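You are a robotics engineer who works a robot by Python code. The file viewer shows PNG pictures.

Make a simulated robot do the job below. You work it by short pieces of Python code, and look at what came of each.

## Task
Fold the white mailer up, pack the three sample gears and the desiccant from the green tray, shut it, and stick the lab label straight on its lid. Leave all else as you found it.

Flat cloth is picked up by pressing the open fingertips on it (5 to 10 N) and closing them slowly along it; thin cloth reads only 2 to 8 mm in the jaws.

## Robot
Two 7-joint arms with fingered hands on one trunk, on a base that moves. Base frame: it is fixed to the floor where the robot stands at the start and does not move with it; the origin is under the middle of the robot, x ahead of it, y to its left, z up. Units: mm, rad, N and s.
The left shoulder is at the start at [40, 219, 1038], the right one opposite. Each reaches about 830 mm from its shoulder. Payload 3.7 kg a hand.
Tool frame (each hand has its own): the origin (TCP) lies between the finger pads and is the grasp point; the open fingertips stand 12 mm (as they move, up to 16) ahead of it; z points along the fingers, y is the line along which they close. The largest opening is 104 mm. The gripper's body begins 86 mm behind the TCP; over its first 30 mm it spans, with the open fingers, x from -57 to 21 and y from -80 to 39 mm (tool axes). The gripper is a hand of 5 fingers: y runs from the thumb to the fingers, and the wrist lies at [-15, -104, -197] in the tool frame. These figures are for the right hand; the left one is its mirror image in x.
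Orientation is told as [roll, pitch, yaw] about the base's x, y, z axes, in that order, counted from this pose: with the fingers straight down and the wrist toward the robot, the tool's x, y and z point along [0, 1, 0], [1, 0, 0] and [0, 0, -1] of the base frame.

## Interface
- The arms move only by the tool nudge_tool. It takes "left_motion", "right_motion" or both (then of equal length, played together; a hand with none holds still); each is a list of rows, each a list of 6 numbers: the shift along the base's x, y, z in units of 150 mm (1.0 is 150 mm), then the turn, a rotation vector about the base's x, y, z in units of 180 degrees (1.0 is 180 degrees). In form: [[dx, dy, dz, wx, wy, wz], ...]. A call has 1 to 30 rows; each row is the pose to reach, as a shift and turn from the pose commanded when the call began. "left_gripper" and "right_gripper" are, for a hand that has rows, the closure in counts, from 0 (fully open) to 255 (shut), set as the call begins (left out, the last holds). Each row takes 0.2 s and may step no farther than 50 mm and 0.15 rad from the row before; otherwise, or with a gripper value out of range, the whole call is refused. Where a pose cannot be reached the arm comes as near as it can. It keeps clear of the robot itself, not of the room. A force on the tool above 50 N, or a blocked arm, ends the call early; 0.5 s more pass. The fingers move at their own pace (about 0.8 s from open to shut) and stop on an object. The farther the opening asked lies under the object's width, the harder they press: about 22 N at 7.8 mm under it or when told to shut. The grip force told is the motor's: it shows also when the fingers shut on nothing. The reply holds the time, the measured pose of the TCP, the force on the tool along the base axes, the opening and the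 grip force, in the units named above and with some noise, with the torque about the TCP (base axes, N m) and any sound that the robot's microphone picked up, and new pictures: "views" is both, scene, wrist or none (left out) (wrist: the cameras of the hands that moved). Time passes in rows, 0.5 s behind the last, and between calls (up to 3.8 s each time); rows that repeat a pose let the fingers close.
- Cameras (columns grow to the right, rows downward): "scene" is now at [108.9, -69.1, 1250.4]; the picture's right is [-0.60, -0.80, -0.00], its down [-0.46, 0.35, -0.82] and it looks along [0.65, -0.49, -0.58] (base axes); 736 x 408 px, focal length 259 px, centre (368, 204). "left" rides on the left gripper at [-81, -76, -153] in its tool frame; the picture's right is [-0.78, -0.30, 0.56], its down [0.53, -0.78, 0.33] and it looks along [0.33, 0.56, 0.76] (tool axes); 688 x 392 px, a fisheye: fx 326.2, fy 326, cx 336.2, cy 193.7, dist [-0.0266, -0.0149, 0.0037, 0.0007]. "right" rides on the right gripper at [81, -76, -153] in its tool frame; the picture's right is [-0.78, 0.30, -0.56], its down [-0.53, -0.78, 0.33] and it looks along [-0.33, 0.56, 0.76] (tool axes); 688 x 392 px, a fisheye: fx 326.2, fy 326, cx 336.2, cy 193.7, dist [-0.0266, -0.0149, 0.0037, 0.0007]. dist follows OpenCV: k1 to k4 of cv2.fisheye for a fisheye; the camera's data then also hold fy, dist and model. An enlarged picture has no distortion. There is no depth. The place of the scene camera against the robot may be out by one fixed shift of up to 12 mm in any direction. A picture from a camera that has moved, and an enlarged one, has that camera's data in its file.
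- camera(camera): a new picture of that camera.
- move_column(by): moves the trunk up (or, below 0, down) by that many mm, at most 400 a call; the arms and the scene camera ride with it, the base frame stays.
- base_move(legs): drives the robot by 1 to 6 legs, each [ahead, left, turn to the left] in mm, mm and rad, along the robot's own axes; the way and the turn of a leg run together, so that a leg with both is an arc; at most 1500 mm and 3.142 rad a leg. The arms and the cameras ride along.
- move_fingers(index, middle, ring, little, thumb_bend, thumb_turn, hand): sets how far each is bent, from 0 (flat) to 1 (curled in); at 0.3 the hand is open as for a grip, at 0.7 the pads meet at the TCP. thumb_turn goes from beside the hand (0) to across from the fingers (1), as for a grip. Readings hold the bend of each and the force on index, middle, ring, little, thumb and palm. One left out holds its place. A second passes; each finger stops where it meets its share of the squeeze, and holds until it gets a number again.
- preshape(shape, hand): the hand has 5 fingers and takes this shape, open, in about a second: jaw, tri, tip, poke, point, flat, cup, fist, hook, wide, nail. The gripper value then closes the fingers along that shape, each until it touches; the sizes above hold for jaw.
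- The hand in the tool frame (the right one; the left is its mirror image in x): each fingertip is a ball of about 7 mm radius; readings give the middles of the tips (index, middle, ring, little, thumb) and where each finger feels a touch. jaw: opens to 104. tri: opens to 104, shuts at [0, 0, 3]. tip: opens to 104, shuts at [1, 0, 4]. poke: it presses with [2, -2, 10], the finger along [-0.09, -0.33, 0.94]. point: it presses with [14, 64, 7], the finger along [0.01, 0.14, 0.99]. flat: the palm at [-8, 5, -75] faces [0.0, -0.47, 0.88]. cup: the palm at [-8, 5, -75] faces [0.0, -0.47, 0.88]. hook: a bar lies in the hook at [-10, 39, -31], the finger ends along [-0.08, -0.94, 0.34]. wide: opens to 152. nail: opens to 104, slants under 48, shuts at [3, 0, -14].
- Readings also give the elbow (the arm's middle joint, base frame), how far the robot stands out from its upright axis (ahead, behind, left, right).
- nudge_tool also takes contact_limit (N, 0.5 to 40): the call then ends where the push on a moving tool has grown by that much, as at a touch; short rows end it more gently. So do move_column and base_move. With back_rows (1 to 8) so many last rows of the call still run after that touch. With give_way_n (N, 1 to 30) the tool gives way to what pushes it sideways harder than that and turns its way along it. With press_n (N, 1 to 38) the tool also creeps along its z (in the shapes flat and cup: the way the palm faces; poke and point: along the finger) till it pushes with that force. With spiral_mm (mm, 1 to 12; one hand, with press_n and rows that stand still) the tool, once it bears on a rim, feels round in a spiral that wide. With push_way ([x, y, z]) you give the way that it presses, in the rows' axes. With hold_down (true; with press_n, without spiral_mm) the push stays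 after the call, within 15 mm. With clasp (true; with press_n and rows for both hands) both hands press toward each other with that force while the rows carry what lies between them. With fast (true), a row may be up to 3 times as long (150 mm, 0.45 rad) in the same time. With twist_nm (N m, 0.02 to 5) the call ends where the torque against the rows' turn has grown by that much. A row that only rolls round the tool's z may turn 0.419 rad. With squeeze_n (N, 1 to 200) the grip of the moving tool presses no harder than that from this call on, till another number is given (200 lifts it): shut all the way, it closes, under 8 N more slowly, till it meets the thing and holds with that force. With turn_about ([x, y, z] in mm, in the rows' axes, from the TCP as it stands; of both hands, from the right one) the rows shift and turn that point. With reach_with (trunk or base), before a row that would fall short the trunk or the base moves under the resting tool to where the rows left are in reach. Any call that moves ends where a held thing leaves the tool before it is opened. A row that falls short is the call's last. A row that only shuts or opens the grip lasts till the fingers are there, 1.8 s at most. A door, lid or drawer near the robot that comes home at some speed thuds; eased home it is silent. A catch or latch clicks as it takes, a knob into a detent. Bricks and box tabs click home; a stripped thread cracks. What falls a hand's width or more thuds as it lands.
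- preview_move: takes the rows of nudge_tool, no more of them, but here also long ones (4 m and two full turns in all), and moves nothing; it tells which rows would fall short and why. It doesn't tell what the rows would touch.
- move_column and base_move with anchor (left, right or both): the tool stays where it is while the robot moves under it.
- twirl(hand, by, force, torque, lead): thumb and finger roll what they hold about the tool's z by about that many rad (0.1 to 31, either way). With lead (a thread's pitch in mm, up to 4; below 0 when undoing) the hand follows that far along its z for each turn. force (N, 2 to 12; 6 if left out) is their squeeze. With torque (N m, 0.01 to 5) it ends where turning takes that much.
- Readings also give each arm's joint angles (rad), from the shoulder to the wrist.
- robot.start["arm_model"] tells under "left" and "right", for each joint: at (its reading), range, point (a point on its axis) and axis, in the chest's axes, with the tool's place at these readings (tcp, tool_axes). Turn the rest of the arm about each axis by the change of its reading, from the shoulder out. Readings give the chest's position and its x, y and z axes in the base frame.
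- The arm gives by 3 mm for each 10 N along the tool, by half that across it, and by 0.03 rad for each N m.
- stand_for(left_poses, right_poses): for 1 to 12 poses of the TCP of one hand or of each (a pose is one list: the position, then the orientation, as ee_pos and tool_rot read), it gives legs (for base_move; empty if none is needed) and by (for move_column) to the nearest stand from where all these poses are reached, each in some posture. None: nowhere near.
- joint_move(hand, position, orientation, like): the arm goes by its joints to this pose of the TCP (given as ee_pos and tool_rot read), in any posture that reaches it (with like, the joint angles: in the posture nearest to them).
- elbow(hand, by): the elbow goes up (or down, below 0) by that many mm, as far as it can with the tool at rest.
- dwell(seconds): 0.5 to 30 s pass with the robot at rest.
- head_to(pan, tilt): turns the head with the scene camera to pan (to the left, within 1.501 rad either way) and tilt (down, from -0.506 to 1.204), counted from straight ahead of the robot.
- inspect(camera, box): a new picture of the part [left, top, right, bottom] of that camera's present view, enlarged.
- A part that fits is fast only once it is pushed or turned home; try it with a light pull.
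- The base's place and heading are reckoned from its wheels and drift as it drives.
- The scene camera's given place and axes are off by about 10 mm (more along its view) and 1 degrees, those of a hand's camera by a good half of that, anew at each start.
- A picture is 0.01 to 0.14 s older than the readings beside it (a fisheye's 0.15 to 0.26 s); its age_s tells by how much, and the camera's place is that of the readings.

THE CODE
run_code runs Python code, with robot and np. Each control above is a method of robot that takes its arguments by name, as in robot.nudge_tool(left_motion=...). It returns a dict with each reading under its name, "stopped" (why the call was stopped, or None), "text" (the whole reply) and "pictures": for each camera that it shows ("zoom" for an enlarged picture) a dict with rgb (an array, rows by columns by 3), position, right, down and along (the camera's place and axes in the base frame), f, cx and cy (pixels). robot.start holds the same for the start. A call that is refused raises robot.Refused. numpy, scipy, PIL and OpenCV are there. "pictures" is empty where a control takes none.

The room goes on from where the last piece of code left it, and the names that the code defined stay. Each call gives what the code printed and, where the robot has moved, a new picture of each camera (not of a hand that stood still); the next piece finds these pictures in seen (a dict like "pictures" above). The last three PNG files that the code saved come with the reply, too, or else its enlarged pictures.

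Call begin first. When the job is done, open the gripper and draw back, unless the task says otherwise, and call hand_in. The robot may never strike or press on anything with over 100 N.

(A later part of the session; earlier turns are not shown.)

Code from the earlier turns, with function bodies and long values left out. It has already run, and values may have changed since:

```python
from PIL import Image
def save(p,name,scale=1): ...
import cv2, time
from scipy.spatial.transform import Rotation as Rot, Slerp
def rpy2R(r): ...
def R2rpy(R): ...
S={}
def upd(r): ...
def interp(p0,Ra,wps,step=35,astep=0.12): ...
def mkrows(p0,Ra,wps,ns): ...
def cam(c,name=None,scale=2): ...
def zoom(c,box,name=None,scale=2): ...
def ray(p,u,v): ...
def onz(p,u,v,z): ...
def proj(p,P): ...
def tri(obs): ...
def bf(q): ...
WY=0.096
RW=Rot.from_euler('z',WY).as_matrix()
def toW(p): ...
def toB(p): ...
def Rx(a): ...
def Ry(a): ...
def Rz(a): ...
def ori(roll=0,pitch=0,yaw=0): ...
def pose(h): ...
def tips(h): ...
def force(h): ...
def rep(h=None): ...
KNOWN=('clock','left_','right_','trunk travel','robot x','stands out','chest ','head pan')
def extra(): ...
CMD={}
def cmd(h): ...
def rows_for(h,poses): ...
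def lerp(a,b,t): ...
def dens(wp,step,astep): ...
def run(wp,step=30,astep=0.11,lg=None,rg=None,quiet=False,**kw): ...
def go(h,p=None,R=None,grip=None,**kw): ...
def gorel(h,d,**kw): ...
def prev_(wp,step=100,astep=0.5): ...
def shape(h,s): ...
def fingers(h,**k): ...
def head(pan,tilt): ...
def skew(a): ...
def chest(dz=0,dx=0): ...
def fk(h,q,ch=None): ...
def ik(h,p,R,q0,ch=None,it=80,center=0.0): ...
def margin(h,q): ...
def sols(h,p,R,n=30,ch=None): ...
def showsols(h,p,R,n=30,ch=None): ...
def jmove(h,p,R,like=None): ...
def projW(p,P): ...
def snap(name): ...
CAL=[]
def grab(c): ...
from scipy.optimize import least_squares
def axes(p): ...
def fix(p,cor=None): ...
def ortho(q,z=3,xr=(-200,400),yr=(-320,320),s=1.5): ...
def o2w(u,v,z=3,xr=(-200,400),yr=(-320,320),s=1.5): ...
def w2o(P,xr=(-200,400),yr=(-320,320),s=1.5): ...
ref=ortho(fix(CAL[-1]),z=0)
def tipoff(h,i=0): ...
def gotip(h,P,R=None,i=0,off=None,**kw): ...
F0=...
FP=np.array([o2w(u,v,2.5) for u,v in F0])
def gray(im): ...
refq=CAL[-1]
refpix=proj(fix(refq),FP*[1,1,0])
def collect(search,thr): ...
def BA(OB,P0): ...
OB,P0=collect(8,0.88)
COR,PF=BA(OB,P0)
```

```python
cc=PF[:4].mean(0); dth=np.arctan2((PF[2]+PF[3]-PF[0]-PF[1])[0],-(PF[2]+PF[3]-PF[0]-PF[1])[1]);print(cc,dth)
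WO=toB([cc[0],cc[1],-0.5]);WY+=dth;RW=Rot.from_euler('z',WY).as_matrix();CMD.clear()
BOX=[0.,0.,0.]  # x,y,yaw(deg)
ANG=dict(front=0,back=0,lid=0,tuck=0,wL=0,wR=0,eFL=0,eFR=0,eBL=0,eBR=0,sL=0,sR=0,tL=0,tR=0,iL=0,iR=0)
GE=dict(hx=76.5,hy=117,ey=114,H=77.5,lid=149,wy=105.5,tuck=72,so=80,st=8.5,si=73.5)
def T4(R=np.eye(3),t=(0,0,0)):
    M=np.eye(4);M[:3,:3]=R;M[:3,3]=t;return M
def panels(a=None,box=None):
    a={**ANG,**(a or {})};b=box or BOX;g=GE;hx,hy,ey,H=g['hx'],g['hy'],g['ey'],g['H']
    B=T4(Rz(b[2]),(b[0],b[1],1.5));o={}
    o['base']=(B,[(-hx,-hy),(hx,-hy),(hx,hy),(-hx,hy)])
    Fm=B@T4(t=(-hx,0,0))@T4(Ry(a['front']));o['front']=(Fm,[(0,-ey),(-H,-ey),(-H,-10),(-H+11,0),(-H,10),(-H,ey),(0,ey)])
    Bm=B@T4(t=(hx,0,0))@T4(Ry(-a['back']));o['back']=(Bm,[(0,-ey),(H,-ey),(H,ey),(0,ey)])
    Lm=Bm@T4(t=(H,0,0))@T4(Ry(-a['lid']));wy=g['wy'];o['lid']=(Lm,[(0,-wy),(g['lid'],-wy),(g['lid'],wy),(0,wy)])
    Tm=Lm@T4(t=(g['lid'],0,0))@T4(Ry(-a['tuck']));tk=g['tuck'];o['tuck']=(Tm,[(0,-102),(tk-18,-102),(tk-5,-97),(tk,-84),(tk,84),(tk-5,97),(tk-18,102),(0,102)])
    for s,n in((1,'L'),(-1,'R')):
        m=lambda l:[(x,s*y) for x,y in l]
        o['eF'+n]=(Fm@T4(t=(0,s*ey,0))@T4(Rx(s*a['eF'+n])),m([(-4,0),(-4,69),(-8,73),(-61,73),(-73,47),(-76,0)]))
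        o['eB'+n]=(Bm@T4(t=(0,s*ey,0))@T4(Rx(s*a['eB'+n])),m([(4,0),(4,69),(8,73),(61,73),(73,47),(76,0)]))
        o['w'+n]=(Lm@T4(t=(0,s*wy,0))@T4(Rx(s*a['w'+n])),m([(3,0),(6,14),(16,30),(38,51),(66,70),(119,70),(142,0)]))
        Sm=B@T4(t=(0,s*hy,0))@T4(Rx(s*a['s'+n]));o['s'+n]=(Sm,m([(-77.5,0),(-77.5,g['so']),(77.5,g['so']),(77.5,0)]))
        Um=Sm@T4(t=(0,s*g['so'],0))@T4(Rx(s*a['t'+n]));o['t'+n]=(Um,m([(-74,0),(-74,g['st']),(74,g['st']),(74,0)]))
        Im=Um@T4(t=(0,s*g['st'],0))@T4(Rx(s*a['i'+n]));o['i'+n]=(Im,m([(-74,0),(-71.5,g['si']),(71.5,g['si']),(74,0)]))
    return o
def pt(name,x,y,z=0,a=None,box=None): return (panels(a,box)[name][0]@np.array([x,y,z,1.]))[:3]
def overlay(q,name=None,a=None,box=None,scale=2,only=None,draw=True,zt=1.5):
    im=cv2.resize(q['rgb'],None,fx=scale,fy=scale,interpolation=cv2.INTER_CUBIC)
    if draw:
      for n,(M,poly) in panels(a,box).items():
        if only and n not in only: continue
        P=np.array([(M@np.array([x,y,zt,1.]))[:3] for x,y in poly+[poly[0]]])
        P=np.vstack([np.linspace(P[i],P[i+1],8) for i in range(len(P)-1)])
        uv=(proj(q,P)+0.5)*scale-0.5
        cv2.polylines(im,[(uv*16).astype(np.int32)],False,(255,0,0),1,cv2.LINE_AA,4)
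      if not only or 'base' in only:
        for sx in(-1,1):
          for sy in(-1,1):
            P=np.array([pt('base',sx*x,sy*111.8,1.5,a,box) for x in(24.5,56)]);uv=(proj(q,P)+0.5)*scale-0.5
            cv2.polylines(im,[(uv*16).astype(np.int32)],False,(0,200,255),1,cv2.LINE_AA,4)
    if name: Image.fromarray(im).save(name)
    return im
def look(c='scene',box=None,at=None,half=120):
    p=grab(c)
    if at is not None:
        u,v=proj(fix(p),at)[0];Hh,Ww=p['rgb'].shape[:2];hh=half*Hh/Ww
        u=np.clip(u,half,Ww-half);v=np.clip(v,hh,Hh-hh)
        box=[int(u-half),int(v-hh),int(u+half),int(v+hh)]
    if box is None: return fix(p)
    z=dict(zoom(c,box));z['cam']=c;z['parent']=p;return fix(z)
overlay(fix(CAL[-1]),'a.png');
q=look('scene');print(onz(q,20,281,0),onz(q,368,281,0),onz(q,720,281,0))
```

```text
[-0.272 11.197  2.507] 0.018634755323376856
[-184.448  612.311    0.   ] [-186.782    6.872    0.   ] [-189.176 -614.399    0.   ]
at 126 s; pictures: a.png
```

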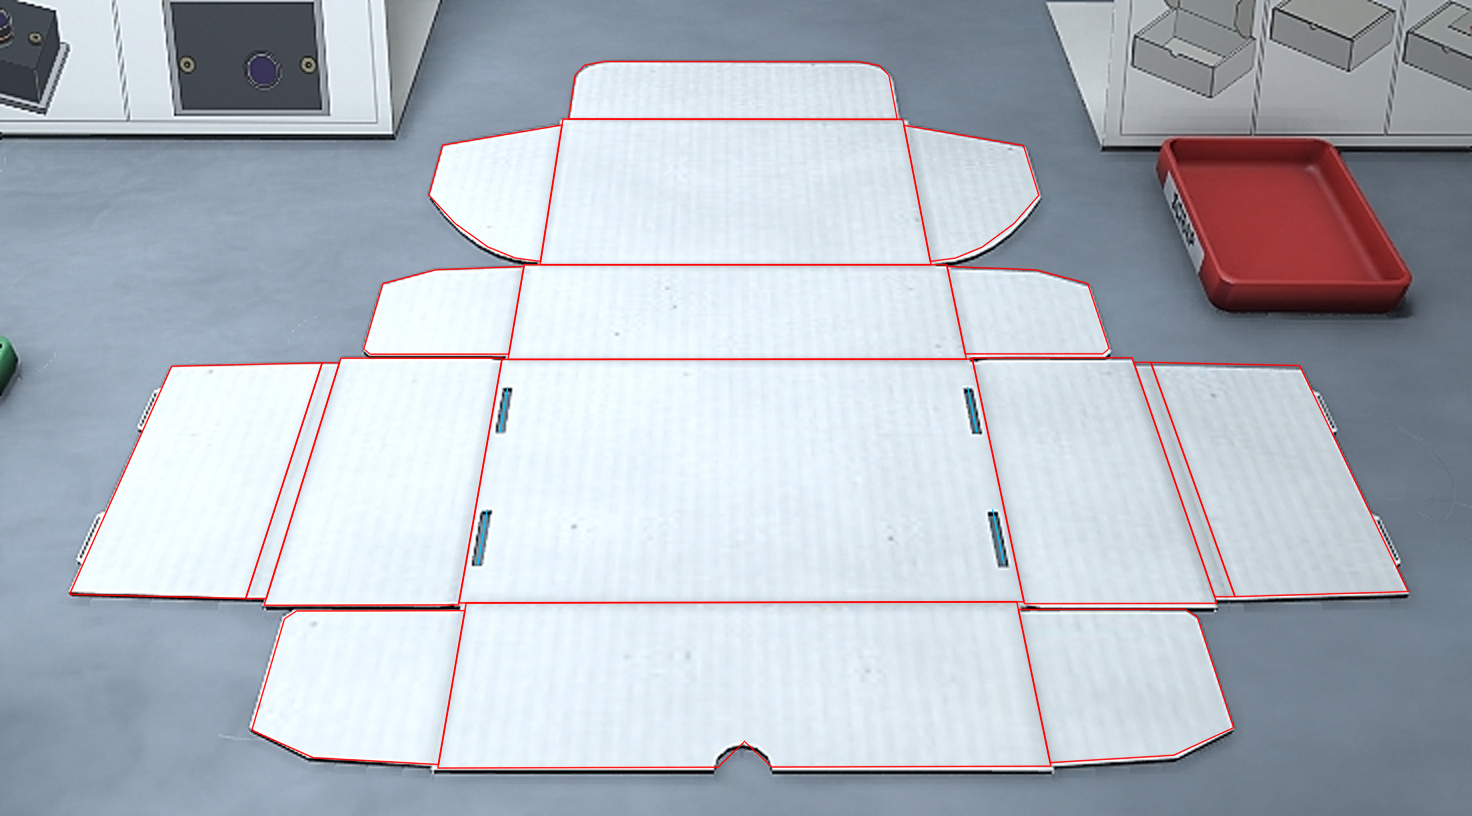

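```python
run({'left':[([-100,200,110],ori(0,0,-50))],'right':[([-150,-200,110],ori(0,0,10))]})
shape('left','jaw');shape('right','nail')
go('left',[25,115,40],ori(0,0,-90),grip=20)
go('right',[-142,-50,40],ori(0,0,0),grip=150)
fingers('right',index=0.95)
print(S['left_fingertips'],tips('left'))
q=look(at=[-100,0,40],half=130);overlay(q,'a.png',draw=False)
```

```text
L p [-99.9 200.5 108.8] rpy [ -0.2   0.  -49.8] F [-0.2 -0.2  0. ] idx [-70.3 144.7 108.9] thb [-93.4 165.1 135.6] w 0.0 ff [0.1, 0.0, 0.1, 0.1, 0.0, 0.0] elb [-333.  507.  213.]
R p [-151.3 -200.9  110.8] rpy [0.1 0.1 9.8] F [-0.1  1.  -0.2] idx [ -91.5 -175.9  110.7] thb [-123.9 -179.4  137.9] w 95.9 ff [0.1, 0.0, 0.0, 0.0, 0.0, 0.0] elb [-341. -496.  216.]
  >> left joints allow a turn about the tool's z of: [3.142, -3.142]
  >> right joints allow a turn about the tool's z of: [2.269, -4.014]
jaw [0.3, 0.33, 0.38, 0.4, 0.32, 0.97] [[-6.1, 58.6, 3.5], [11.2, 54.5, 5.0], [27.5, 48.0, 2.6], [42.9, 48.1, -14.6], [-1.3, -55.7, 2.9]]
nail [0.3, 0.93, 0.96, 0.96, 0.33, 0.97] [[-0.1, 59.7, 2.1], [-8.5, -3.8, -48.4], [-25.3, -8.6, -56.2], [-35.9, -9.0, -62.6], [1.9, -56.0, 2.8]]
L p [ 24.4 115.6  37.6] rpy [ -0.1  -0.1 -90.1] F [ 0.4 -1.1 -0.4] idx [18.5 60.4 33.5] thb [ 24.8 171.5  35.1] w 94.5 ff [0.1, 0.0, 0.0, 0.0, 0.1, 0.1] elb [-202.  374.  180.]
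  >> left joints allow a turn about the tool's z of: [1.047, -4.014]
R p [-142.2  -52.4   40.2] rpy [ 0.   0.3 -0.1] F [-0.4  0.  -0.1] idx [-114.2  -52.1   54.4] thb [-172.8  -51.8   54.9] w 42.6 ff [0.0, 0.0, 0.0, 0.1, 0.1, 0.0] elb [-202. -354.  207.]
  >> right joints allow a turn about the tool's z of: [2.094, -4.538]
[0.8, 0.93, 0.95, 0.96, 0.41, 1.0] [[6.2, 2.3, -25.8], [-8.9, -4.6, -47.4], [-24.5, -6.9, -54.8], [-36.2, -8.0, -62.2], [0.5, -30.7, -14.5]] [0.1, 0.1, 0.1, 0.0, 0.0, 0.1]
[[-5.8, 55.3, 4.2], [10.5, 54.7, 4.3], [27.2, 54.8, 1.0], [43.6, 53.4, -17.4], [0.3, -55.9, 2.4]] [[ 18.713  60.134  34.306]
 [ 35.013  60.737  34.19 ]
 [ 51.716  60.639  37.473]
 [ 68.135  62.042  55.856]
 [ 24.797 171.335  36.1  ]]
at 135 s; pictures: scene, right, left, a.png
```

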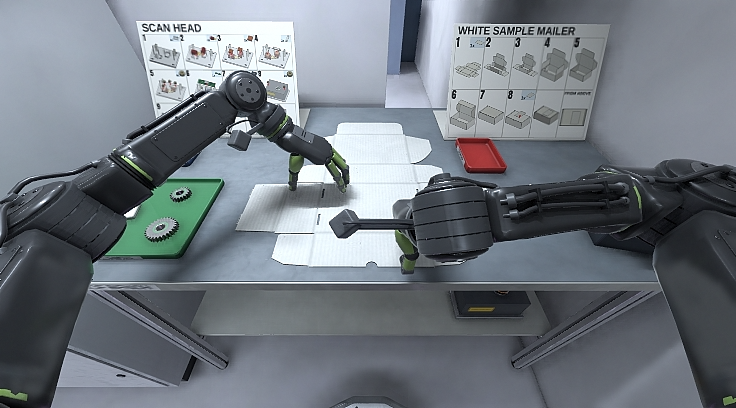

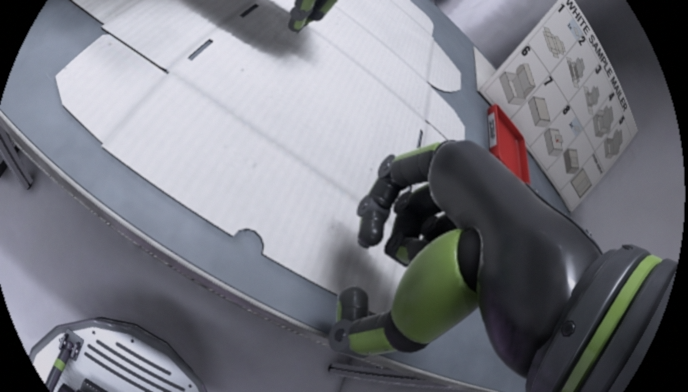

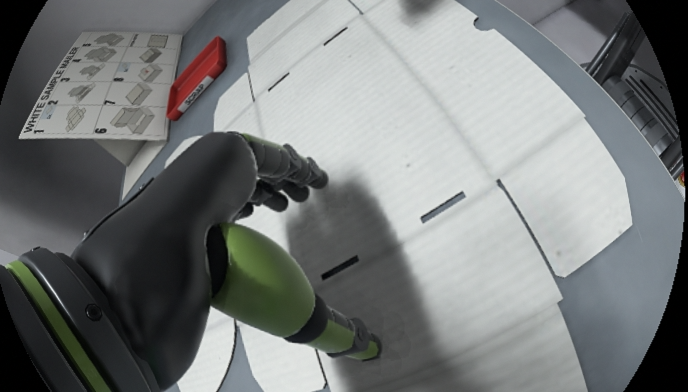

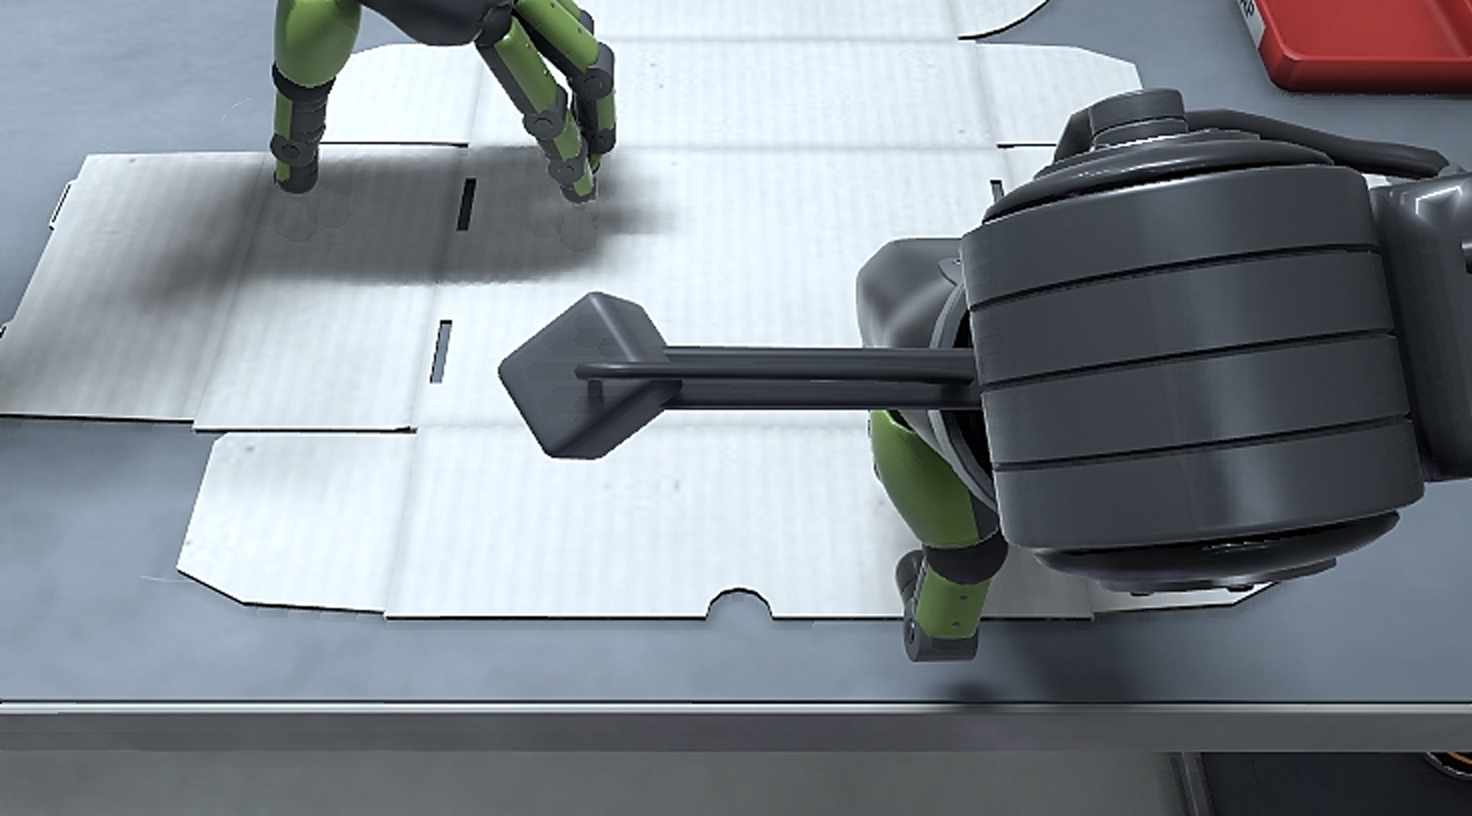

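```python
def hold(h,n=12,rows=4,**kw):
    r=upd(robot.nudge_tool(**{h+'_motion':[[0]*6]*rows},press_n=n,hold_down=True,**kw));CMD.pop(h,None);rep(h);return r
def extra():
    for l in S['text'].split('\n'):
        if l.strip() and (not l.startswith(KNOWN) or 'touch' in l) and 'joints allow' not in l and not l.startswith('stopped in'): print('  >>',l)
go('left',[25,115,17]);hold('left',12)
print(S['right_fingertips'],S['right_bend'])
go('right',[-142,-50,10])
gorel('right',[0,0,-22],step=2,contact_limit=2.5)
q=look('right',box=[250,170,480,380]);overlay(q,'a.png',draw=False)
q=look('left',at=[-160,-50,5],half=90);overlay(q,'b.png',draw=False)
```

```text
L p [ 23.3 115.2  15.9] rpy [ -0.1  -0.1 -90. ] F [ 1.4 -0.2  0.8] idx [17.5 59.9 11.8] thb [ 23.6 171.1  13.4] w 94.2 ff [0.0, 0.6, 0.0, 0.0, 0.0, 0.1] elb [-209.  375.  165.]
  >> left_touch: [-, [8.0, 57.7, 11.9], -, -, -]
L p [ 25.1 115.2  13.2] rpy [  0.3  -1.  -90. ] F [-2.6  0.5 11.9] idx [19.3 59.8  9.9] thb [ 24.9 171.9   9.8] w 93.1 ff [0.0, 9.9, 0.0, 0.0, 2.1, 0.0] elb [-208.  377.  161.]
  >> left_touch: [-, [8.3, 56.7, 10.6], -, -, [0.4, -57.1, 8.1]]
[[5.7, -11.4, -49.5], [-8.9, -4.6, -47.4], [-24.5, -6.9, -54.8], [-36.2, -8.0, -62.2], [0.5, -30.7, -14.5]] [0.95, 0.93, 0.95, 0.96, 0.41, 1.0]
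R p [-142.3  -52.3   11.4] rpy [ 0.   0.3 -0.1] F [ 0.9  0.3 -0.9] idx [-154.7  -46.6   61.6] thb [-172.9  -51.7   26.1] w 24.4 ff [0.1, 0.0, 0.1, 0.0, 0.1, 0.1] elb [-206. -359.  193.]
  >> left_touch: [-, [8.7, 56.6, 11.8], -, -, [-0.3, -55.9, 9.3]]
R p [-142.3  -51.1   -6.7] rpy [ 0.   0.3 -0.1] F [-1.   0.4  3.5] idx [-154.8  -45.4   43.5] thb [-173.   -50.5    8. ] w 24.1 ff [0.0, 0.0, 0.0, 0.0, 2.2, 0.0] elb [-206. -356.  180.]
STOPPED stopped in row 10 (right hand): the force on the tool changed by as much as was asked; the commanded pose now lies on the row's line, as far along as the tool got
  >> left_touch: [-, [8.9, 56.6, 12.0], -, -, [-2.5, -57.7, 10.3]]
  >> right_touch: [-, -, -, -, [-3.2, -24.4, -6.7]]
at 141 s; pictures: scene, right, left, a.png, b.png
```

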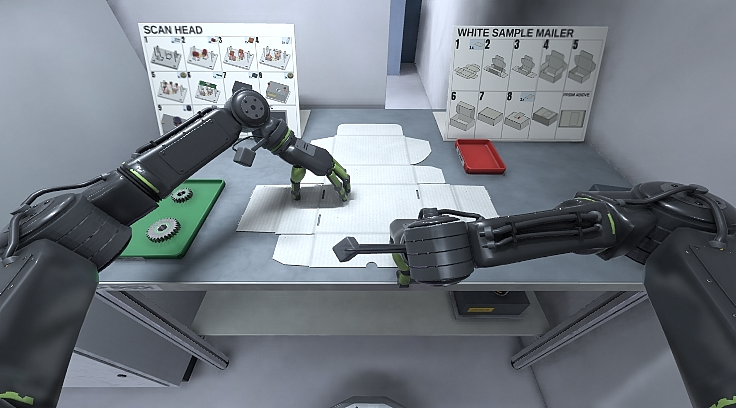

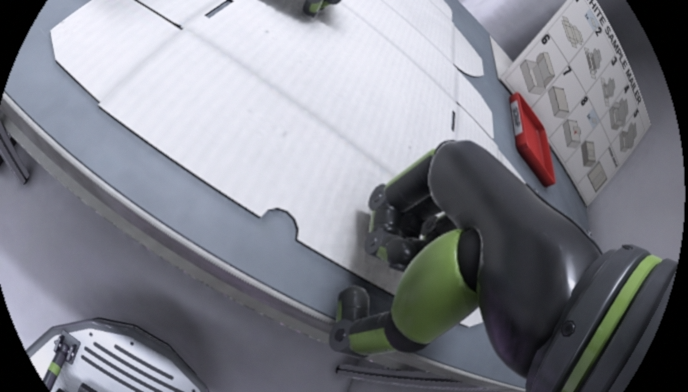

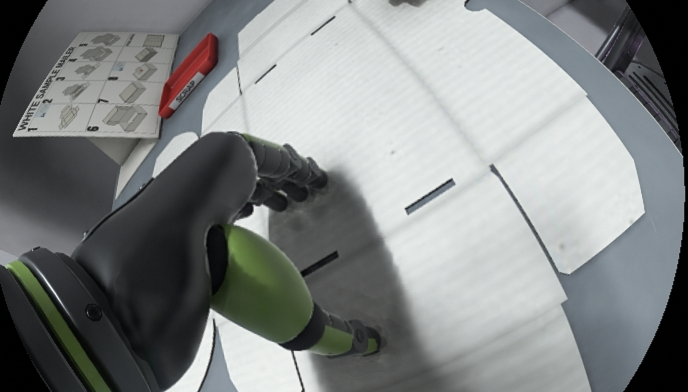

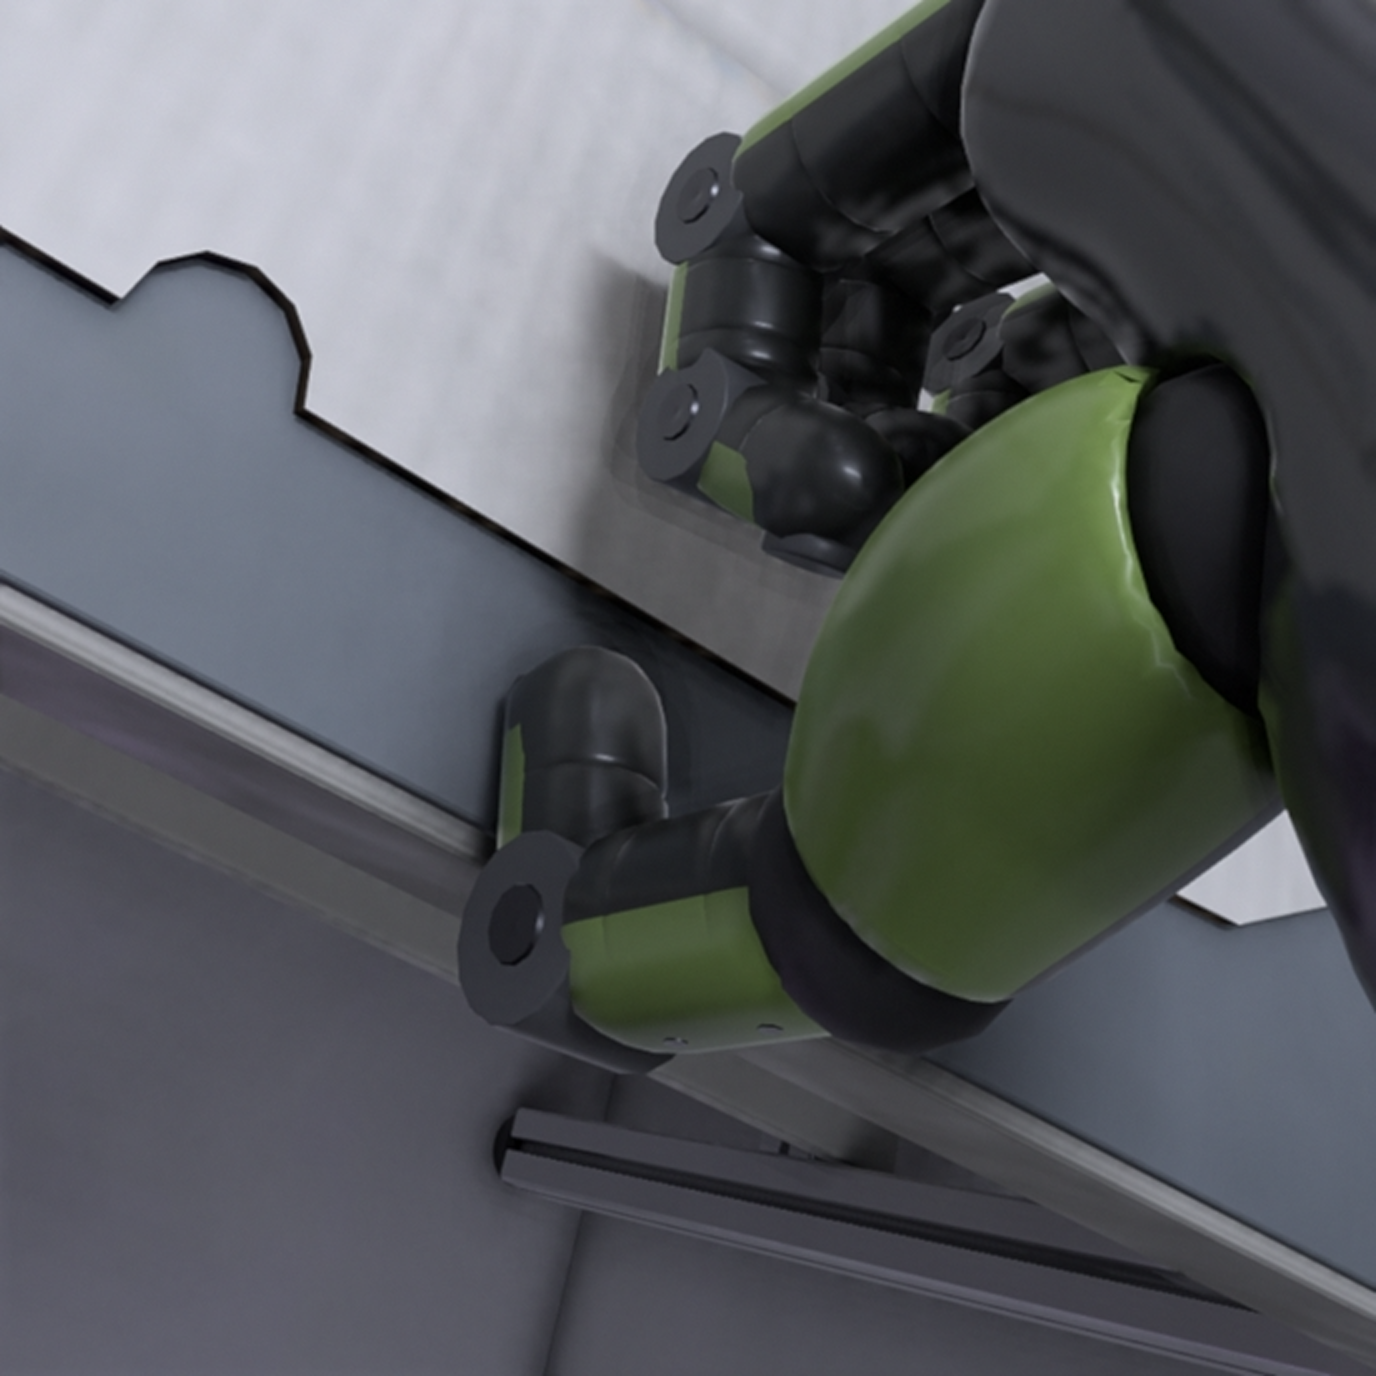

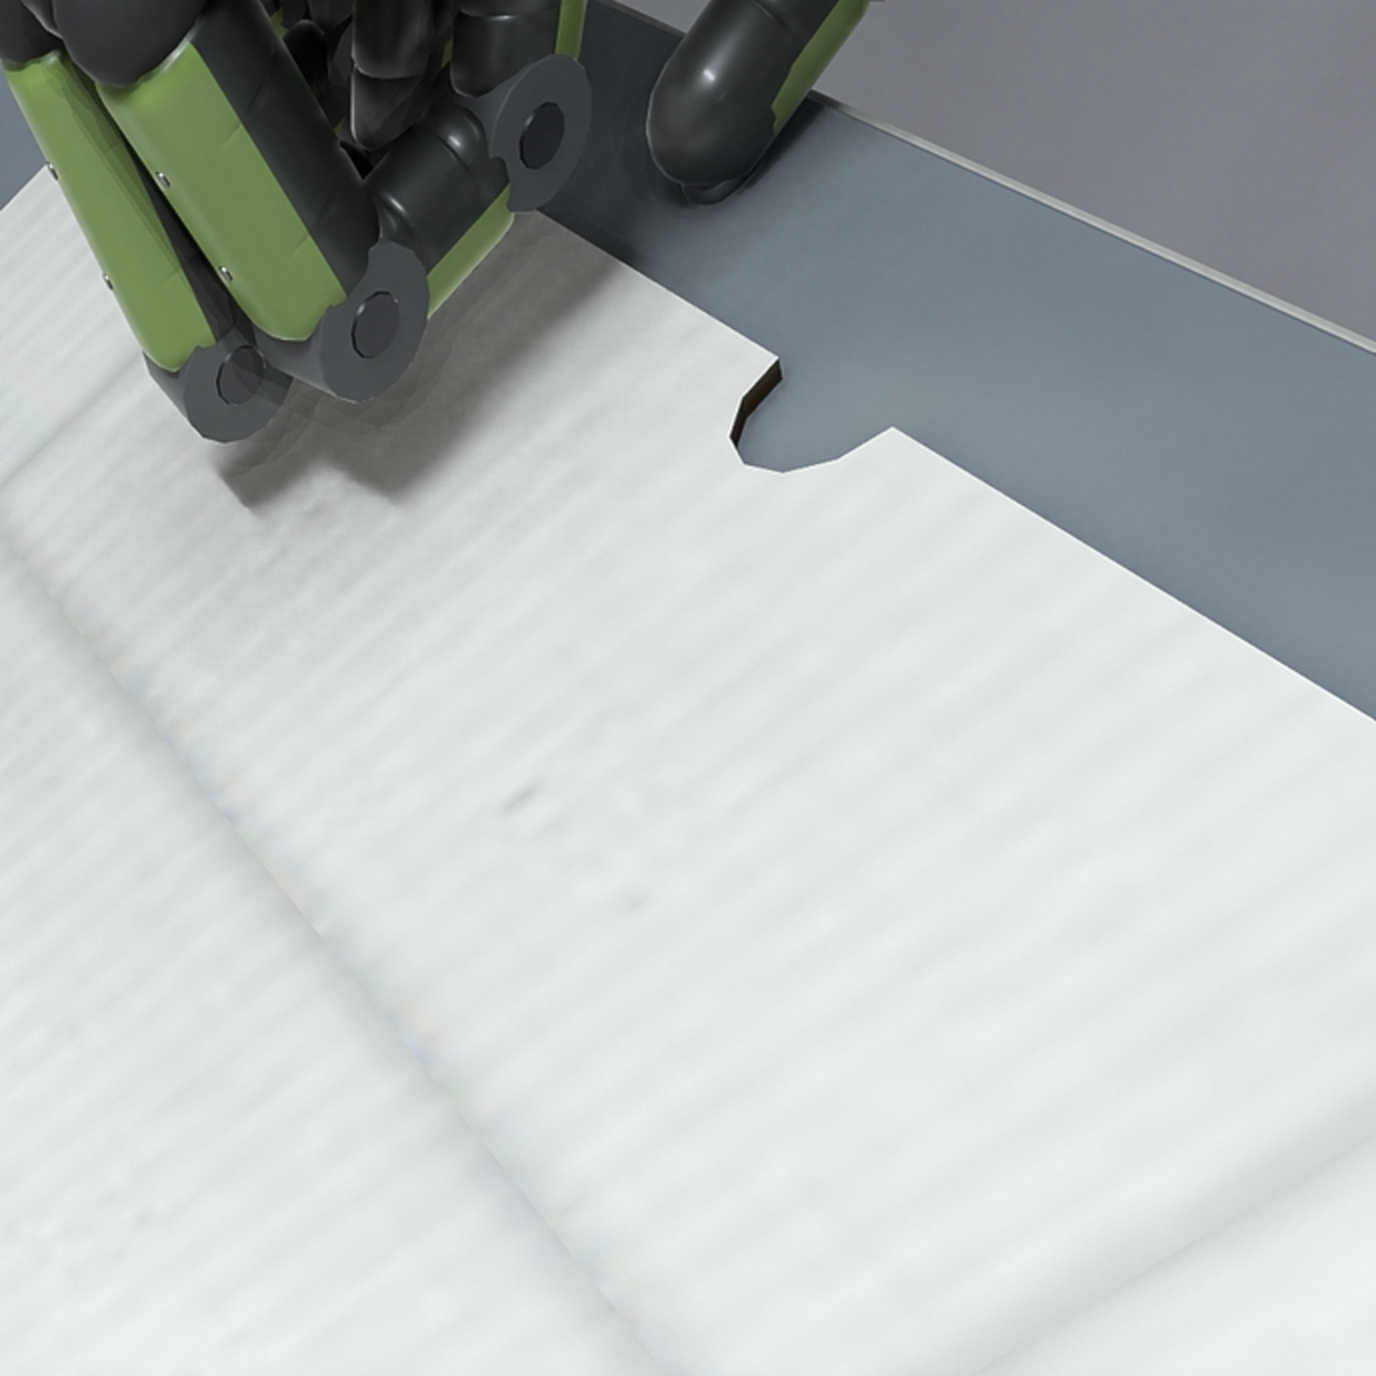

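```python
def look2(c,name,**k):
    q=look(c,**k);overlay(q,name,draw=False,scale=1 if c!='scene' and k else 2);return q
for i in range(4):
    gorel('right',[5,0,0],step=2.5,contact_limit=6)
    if S['stopped']:break
look2('right','a.png',box=[250,200,430,380]);look2('left','b.png',at=[-160,-50,5],half=70)
```

```text
R p [-138.9  -51.    -6.5] rpy [ 0.   0.3 -0.1] F [0.2 1.1 1.6] idx [-151.3  -45.2   43.7] thb [-169.5  -50.4    8.2] w 24.1 ff [0.0, 0.0, 0.0, 0.0, 1.7, 0.0] elb [-206. -356.  180.]
  >> left_touch: [-, [8.1, 57.2, 11.9], -, -, [-2.3, -56.7, 10.3]]
  >> right_touch: [-, -, -, -, [-2.7, -23.6, -6.8]]
R p [-131.5  -49.9   -5.6] rpy [-0.1  0.3 -0.1] F [-0.2  0.   1.4] idx [-144.   -44.1   44.6] thb [-162.2  -49.3    9.1] w 24.1 ff [0.0, 0.0, 0.0, 0.0, 1.6, 0.0] elb [-208. -358.  182.]
  >> left_touch: [-, [8.0, 57.1, 12.5], -, -, [-3.1, -56.5, 10.3]]
  >> right_touch: [-, -, -, -, [-3.7, -24.1, -7.2]]
R p [-128.7  -50.3   -6.7] rpy [ 0.   0.3 -0. ] F [-5.3  0.   4.2] idx [-141.1  -44.6   43.5] thb [-159.7  -50.     7.5] w 25.0 ff [0.0, 0.0, 0.1, 0.0, 6.5, 0.0] elb [-205. -360.  186.]
  >> left_touch: [-, [7.6, 57.1, 12.4], -, -, [-2.7, -58.8, 9.5]]
  >> right_touch: [-, -, -, -, [-1.3, -25.7, -7.9]]
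R p [-124.9  -50.3   -4.8] rpy [0.2 0.4 0.1] F [-8.3 -1.4  3.3] idx [-137.3  -44.7   45.4] thb [-156.7  -50.     9.6] w 26.0 ff [0.0, 0.0, 0.1, 0.0, 9.5, 0.0] elb [-205. -360.  183.]
  >> left_touch: [-, [8.2, 58.3, 11.3], -, -, [-3.3, -58.3, 9.3]]
  >> right_touch: [-, -, -, -, [-1.1, -26.7, -7.0]]
at 148 s; pictures: scene, right, left, a.png, b.png
```

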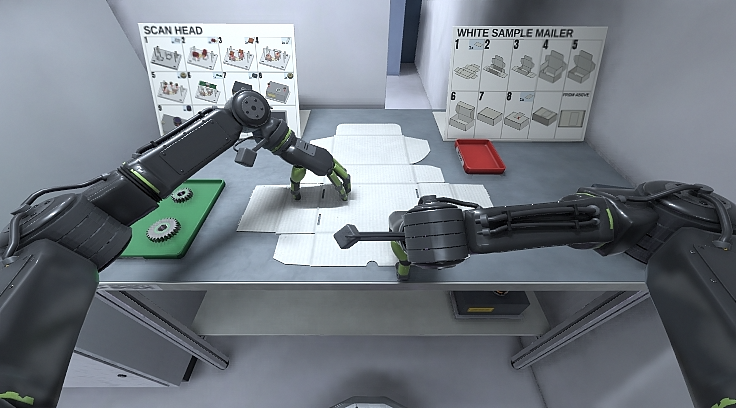

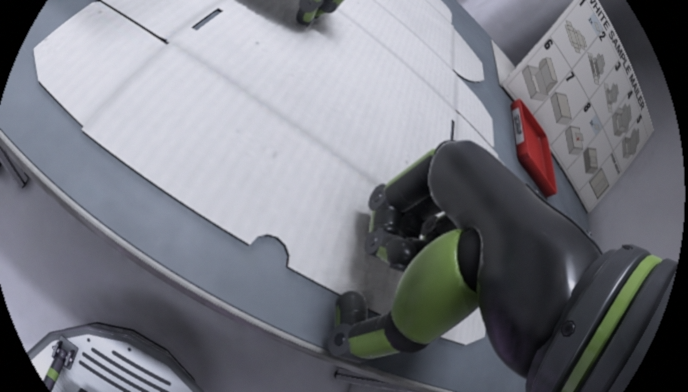

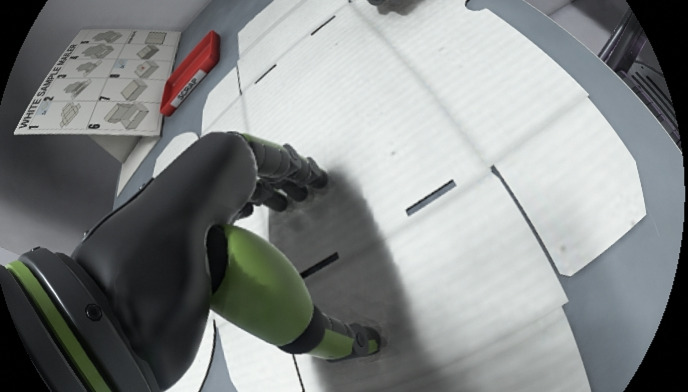

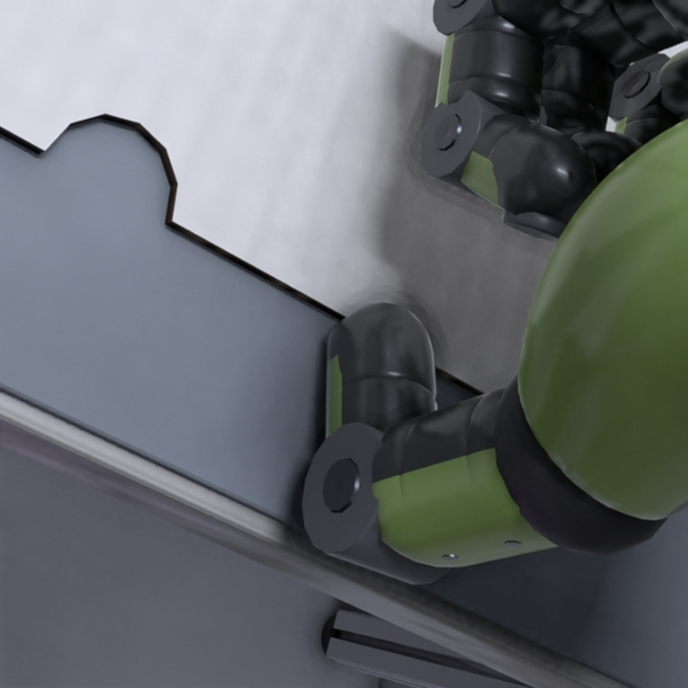

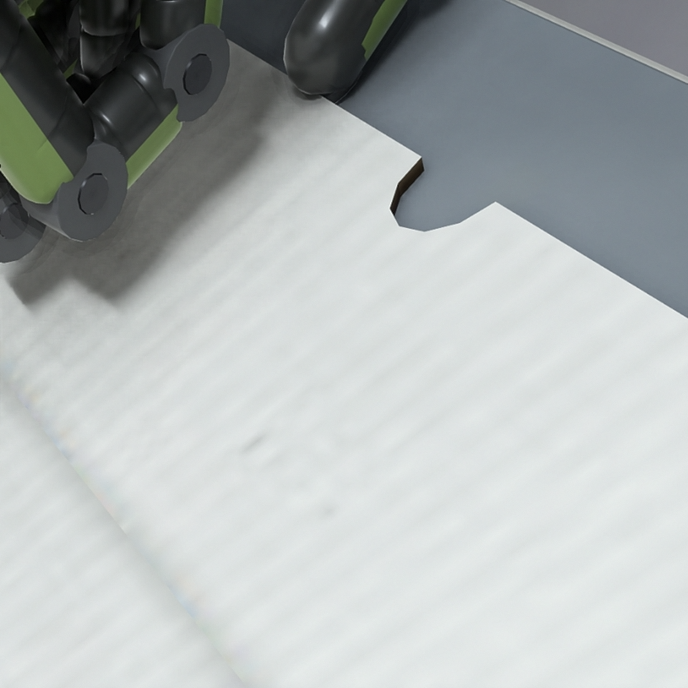

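```python
p0=cmd('right')[0].copy()
def arcd(a,r=77): a=np.radians(a);return np.array([r*(1-np.cos(a)),0,r*np.sin(a)])
run({'right':[(p0+arcd(a),None) for a in (2,4,6,9,12,15)]})
look2('right','a.png',box=[250,200,430,380]);look2('left','b.png',at=[-160,-50,5],half=70)
```

```text
R p [-119.7  -51.    14.4] rpy [ 0.   0.2 -0.2] F [ 0.4 -0.3  0.2] idx [-132.2  -45.2   64.6] thb [-148.9  -49.6   28.8] w 24.6 ff [0.1, 0.0, 0.0, 0.1, 0.0, 0.1] elb [-203. -358.  192.]
  >> left_touch: [-, [8.2, 56.7, 11.6], -, -, [-3.7, -58.5, 8.8]]
at 157 s; pictures: scene, right, a.png, b.png
```

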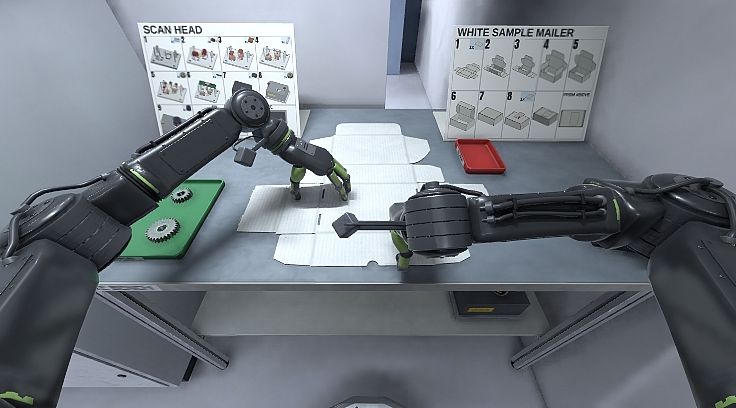

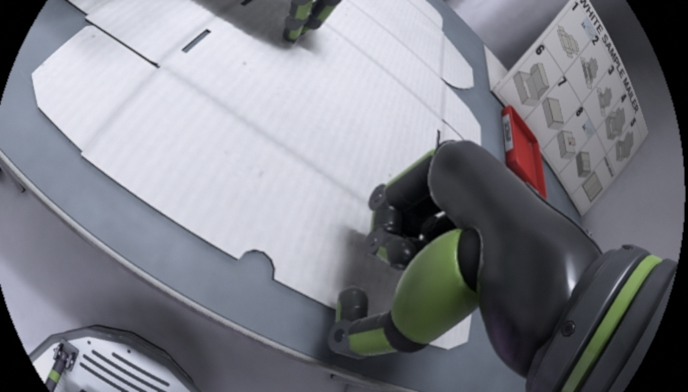

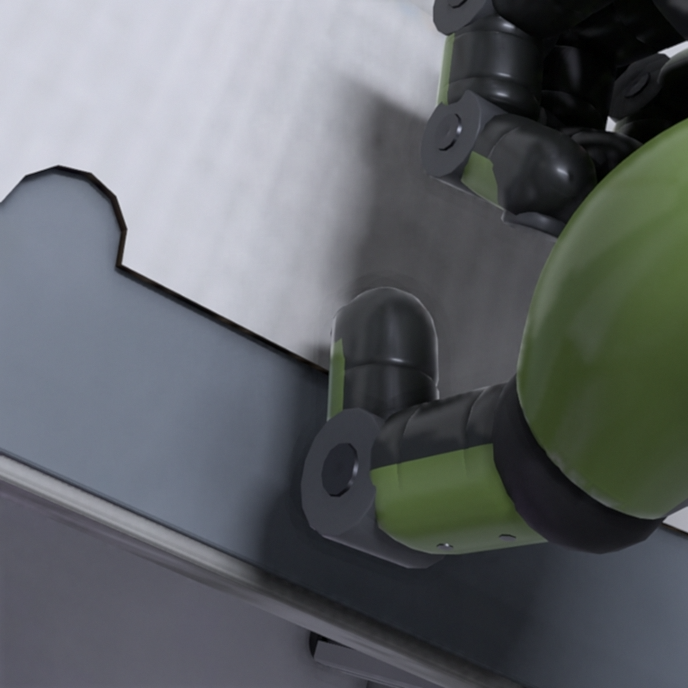

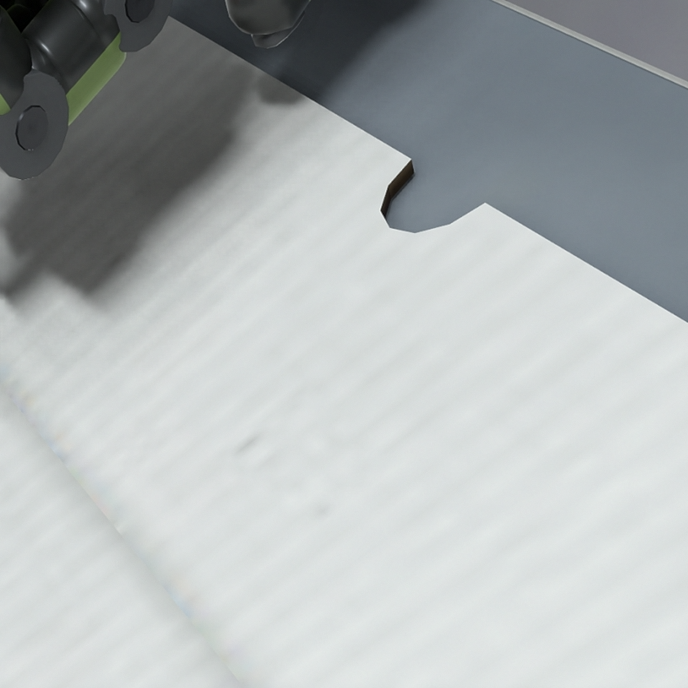

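```python
def mv(h,d,n=None,**kw):
    """relative move in n equal rows, passing kw"""
    d=np.array(d,float);n=n or max(1,int(np.ceil(np.linalg.norm(d)/2)))
    p,R=cmd(h);return run({h:[(p+d*(i+1)/n,R) for i in range(n)]},**kw)
go('right',[-138,-50,14],ori(0,0,0));go('right',[-138,-50,-3])
mv('right',[0,0,0],4,press_n=4)
for i in range(4):
    mv('right',[3.5,0,0],3,press_n=4)
look2('right','a.png',box=[250,200,430,380]);look2('left','b.png',at=[-155,-50,3],half=40)
```

```text
R p [-136.7  -48.7   14. ] rpy [ 0.2 -0.3 -0.2] F [0.4 0.5 0.7] idx [-149.7  -43.1   64. ] thb [-166.1  -47.4   28.1] w 24.6 ff [0.0, 0.0, 0.0, 0.0, 0.0, 0.0] elb [-204. -354.  193.]
  >> left_touch: [-, [8.0, 57.2, 11.3], -, -, [-5.0, -58.6, 8.7]]
R p [-136.5  -49.8   -2.7] rpy [ 0.1 -0.2 -0.2] F [-0.2 -0.3  0.1] idx [-149.3  -44.2   47.4] thb [-165.8  -48.5   11.5] w 24.6 ff [0.0, 0.0, 0.0, 0.0, 0.0, 0.0] elb [-203. -356.  182.]
  >> left_touch: [-, [8.2, 57.2, 11.4], -, -, [-4.8, -58.5, 8.4]]
R p [-137.5  -49.2   -6.3] rpy [ 0.1 -0.2 -0.2] F [-0.8 -0.5  5.9] idx [-150.4  -43.6   43.8] thb [-166.7  -48.7    9. ] w 24.0 ff [0.1, 0.0, 0.0, 0.0, 5.4, 0.0] elb [-204. -357.  178.]
  >> left_touch: [-, [8.1, 57.2, 12.2], -, -, [-4.9, -57.7, 8.8]]
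  >> right_touch: [-, -, -, -, [-3.0, -24.4, -7.3]]
R p [-133.6  -48.8   -5.6] rpy [ 0.2 -0.1 -0.1] F [-1.4  0.5  3.9] idx [-146.4  -43.2   44.5] thb [-164.2  -48.7    9.3] w 24.1 ff [0.0, 0.1, 0.1, 0.0, 4.2, 0.0] elb [-204. -357.  178.]
  >> left_touch: [-, [7.7, 56.9, 11.9], -, -, [-5.2, -57.7, 9.1]]
  >> right_touch: [-, -, -, -, [-1.9, -24.3, -6.4]]
R p [-130.4  -49.6   -5.6] rpy [ 0.2 -0.1 -0.1] F [-1.5  0.1  4.2] idx [-143.2  -44.1   44.5] thb [-161.   -49.5    9.3] w 24.1 ff [0.1, 0.0, 0.0, 0.0, 4.0, 0.0] elb [-204. -357.  178.]
  >> left_touch: [-, [7.6, 56.8, 11.9], -, -, [-5.0, -57.8, 9.3]]
  >> right_touch: [-, -, -, -, [-2.1, -24.1, -6.7]]
R p [-126.1  -49.7   -6.9] rpy [ 0.1 -0.1 -0.1] F [-2.6 -0.8  3.7] idx [-138.9  -44.1   43.2] thb [-156.7  -49.6    8. ] w 24.2 ff [0.0, 0.0, 0.0, 0.0, 4.8, 0.1] elb [-205. -356.  176.]
  >> left_touch: [-, [7.4, 57.3, 11.4], -, -, [-4.7, -57.9, 8.9]]
  >> right_touch: [-, -, -, -, [-1.8, -23.5, -7.6]]
R p [-124.8  -49.    -6.5] rpy [ 0.2 -0.1  0.1] F [-6.4 -1.8  5.2] idx [-137.6  -43.4   43.6] thb [-155.7  -48.3    8.5] w 25.2 ff [0.0, 0.0, 0.1, 0.1, 8.3, 0.0] elb [-203. -357.  179.]
  >> left_touch: [-, [7.9, 57.0, 12.4], -, -, [-5.6, -59.4, 9.2]]
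  >> right_touch: [-, -, -, -, [-1.4, -25.0, -8.1]]
at 172 s; pictures: scene, right, a.png, b.png
```

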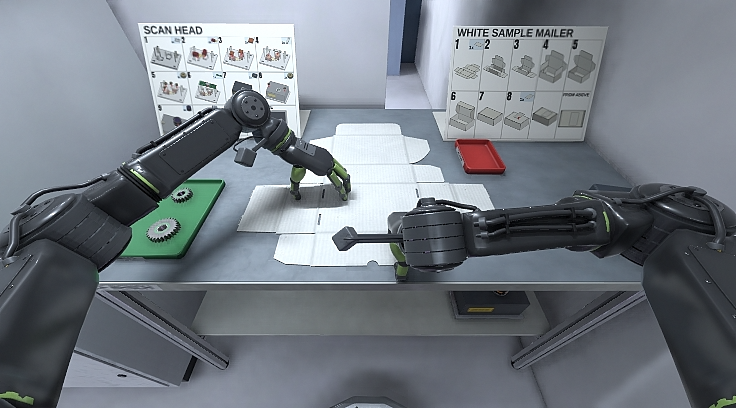

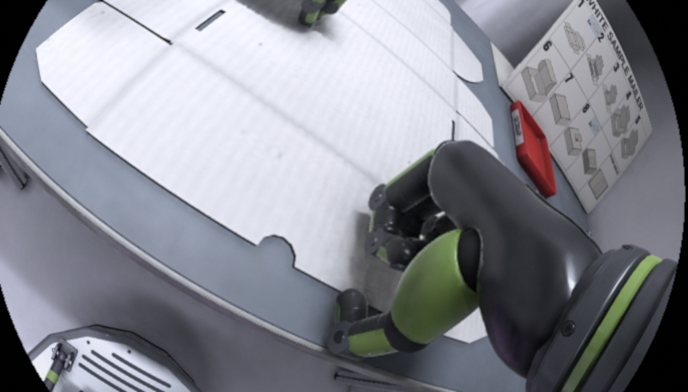

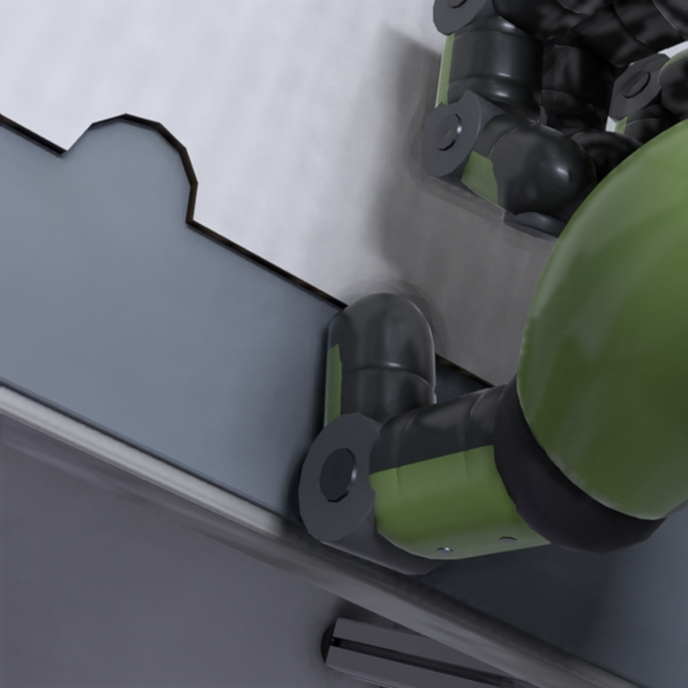

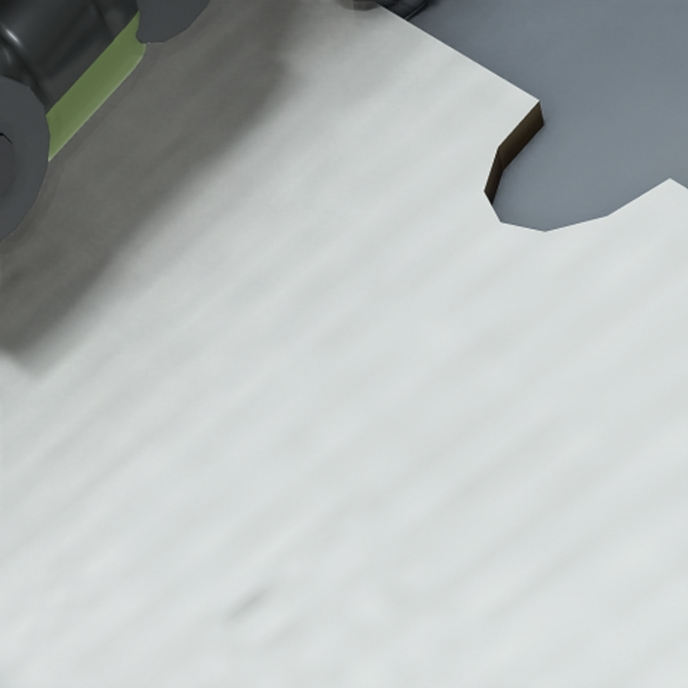

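```python
for i in range(4):
    mv('right',[0.6,0,2],2)
    if i in(1,3): look2('left','ab'[i//2]+'.png',at=[-150,-50,3],half=70)
```

```text
R p [-123.9  -49.3   -5.1] rpy [0.1 0.  0.1] F [-6.9  0.3  1.8] idx [-136.6  -43.7   45. ] thb [-155.4  -47.8    8.1] w 25.4 ff [0.1, 0.1, 0.1, 0.0, 6.9, 0.0] elb [-203. -357.  179.]
  >> left_touch: [-, [7.5, 56.4, 11.3], -, -, [-5.3, -56.0, 10.0]]
  >> right_touch: [-, -, -, -, [0.4, -26.5, -6.7]]
R p [-123.6  -49.2   -3.9] rpy [0.1 0.  0.1] F [-6.8 -0.2 -0.5] idx [-136.3  -43.6   46.2] thb [-155.4  -46.7   10.1] w 25.9 ff [0.0, 0.0, 0.0, 0.0, 6.5, 0.0] elb [-204. -356.  181.]
  >> left_touch: [-, [8.0, 57.3, 12.4], -, -, [-5.2, -57.4, 10.0]]
  >> right_touch: [-, -, -, -, [0.1, -26.8, -6.7]]
R p [-122.9  -48.9   -3.7] rpy [ 0.1 -0.1  0.1] F [-6.6 -2.1  0.2] idx [-135.7  -43.3   46.4] thb [-154.8  -48.6   10.1] w 26.5 ff [0.1, 0.0, 0.0, 0.0, 6.5, 0.0] elb [-204. -358.  183.]
  >> left_touch: [-, [7.7, 57.3, 11.1], -, -, [-4.8, -57.1, 10.0]]
  >> right_touch: [-, -, -, -, [-0.6, -27.1, -6.0]]
R p [-122.2  -49.6   -0.3] rpy [ 0.1 -0.1  0.1] F [-5.6 -0.8 -1.1] idx [-135.   -43.9   49.8] thb [-154.2  -49.3   13.5] w 26.5 ff [0.0, 0.1, 0.0, 0.0, 5.5, 0.0] elb [-205. -355.  183.]
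  >> left_touch: [-, [7.3, 57.3, 11.9], -, -, [-4.5, -56.9, 9.4]]
  >> right_touch: [-, -, -, -, [-2.2, -27.6, -6.0]]
at 182 s; pictures: scene, right, a.png, b.png
```

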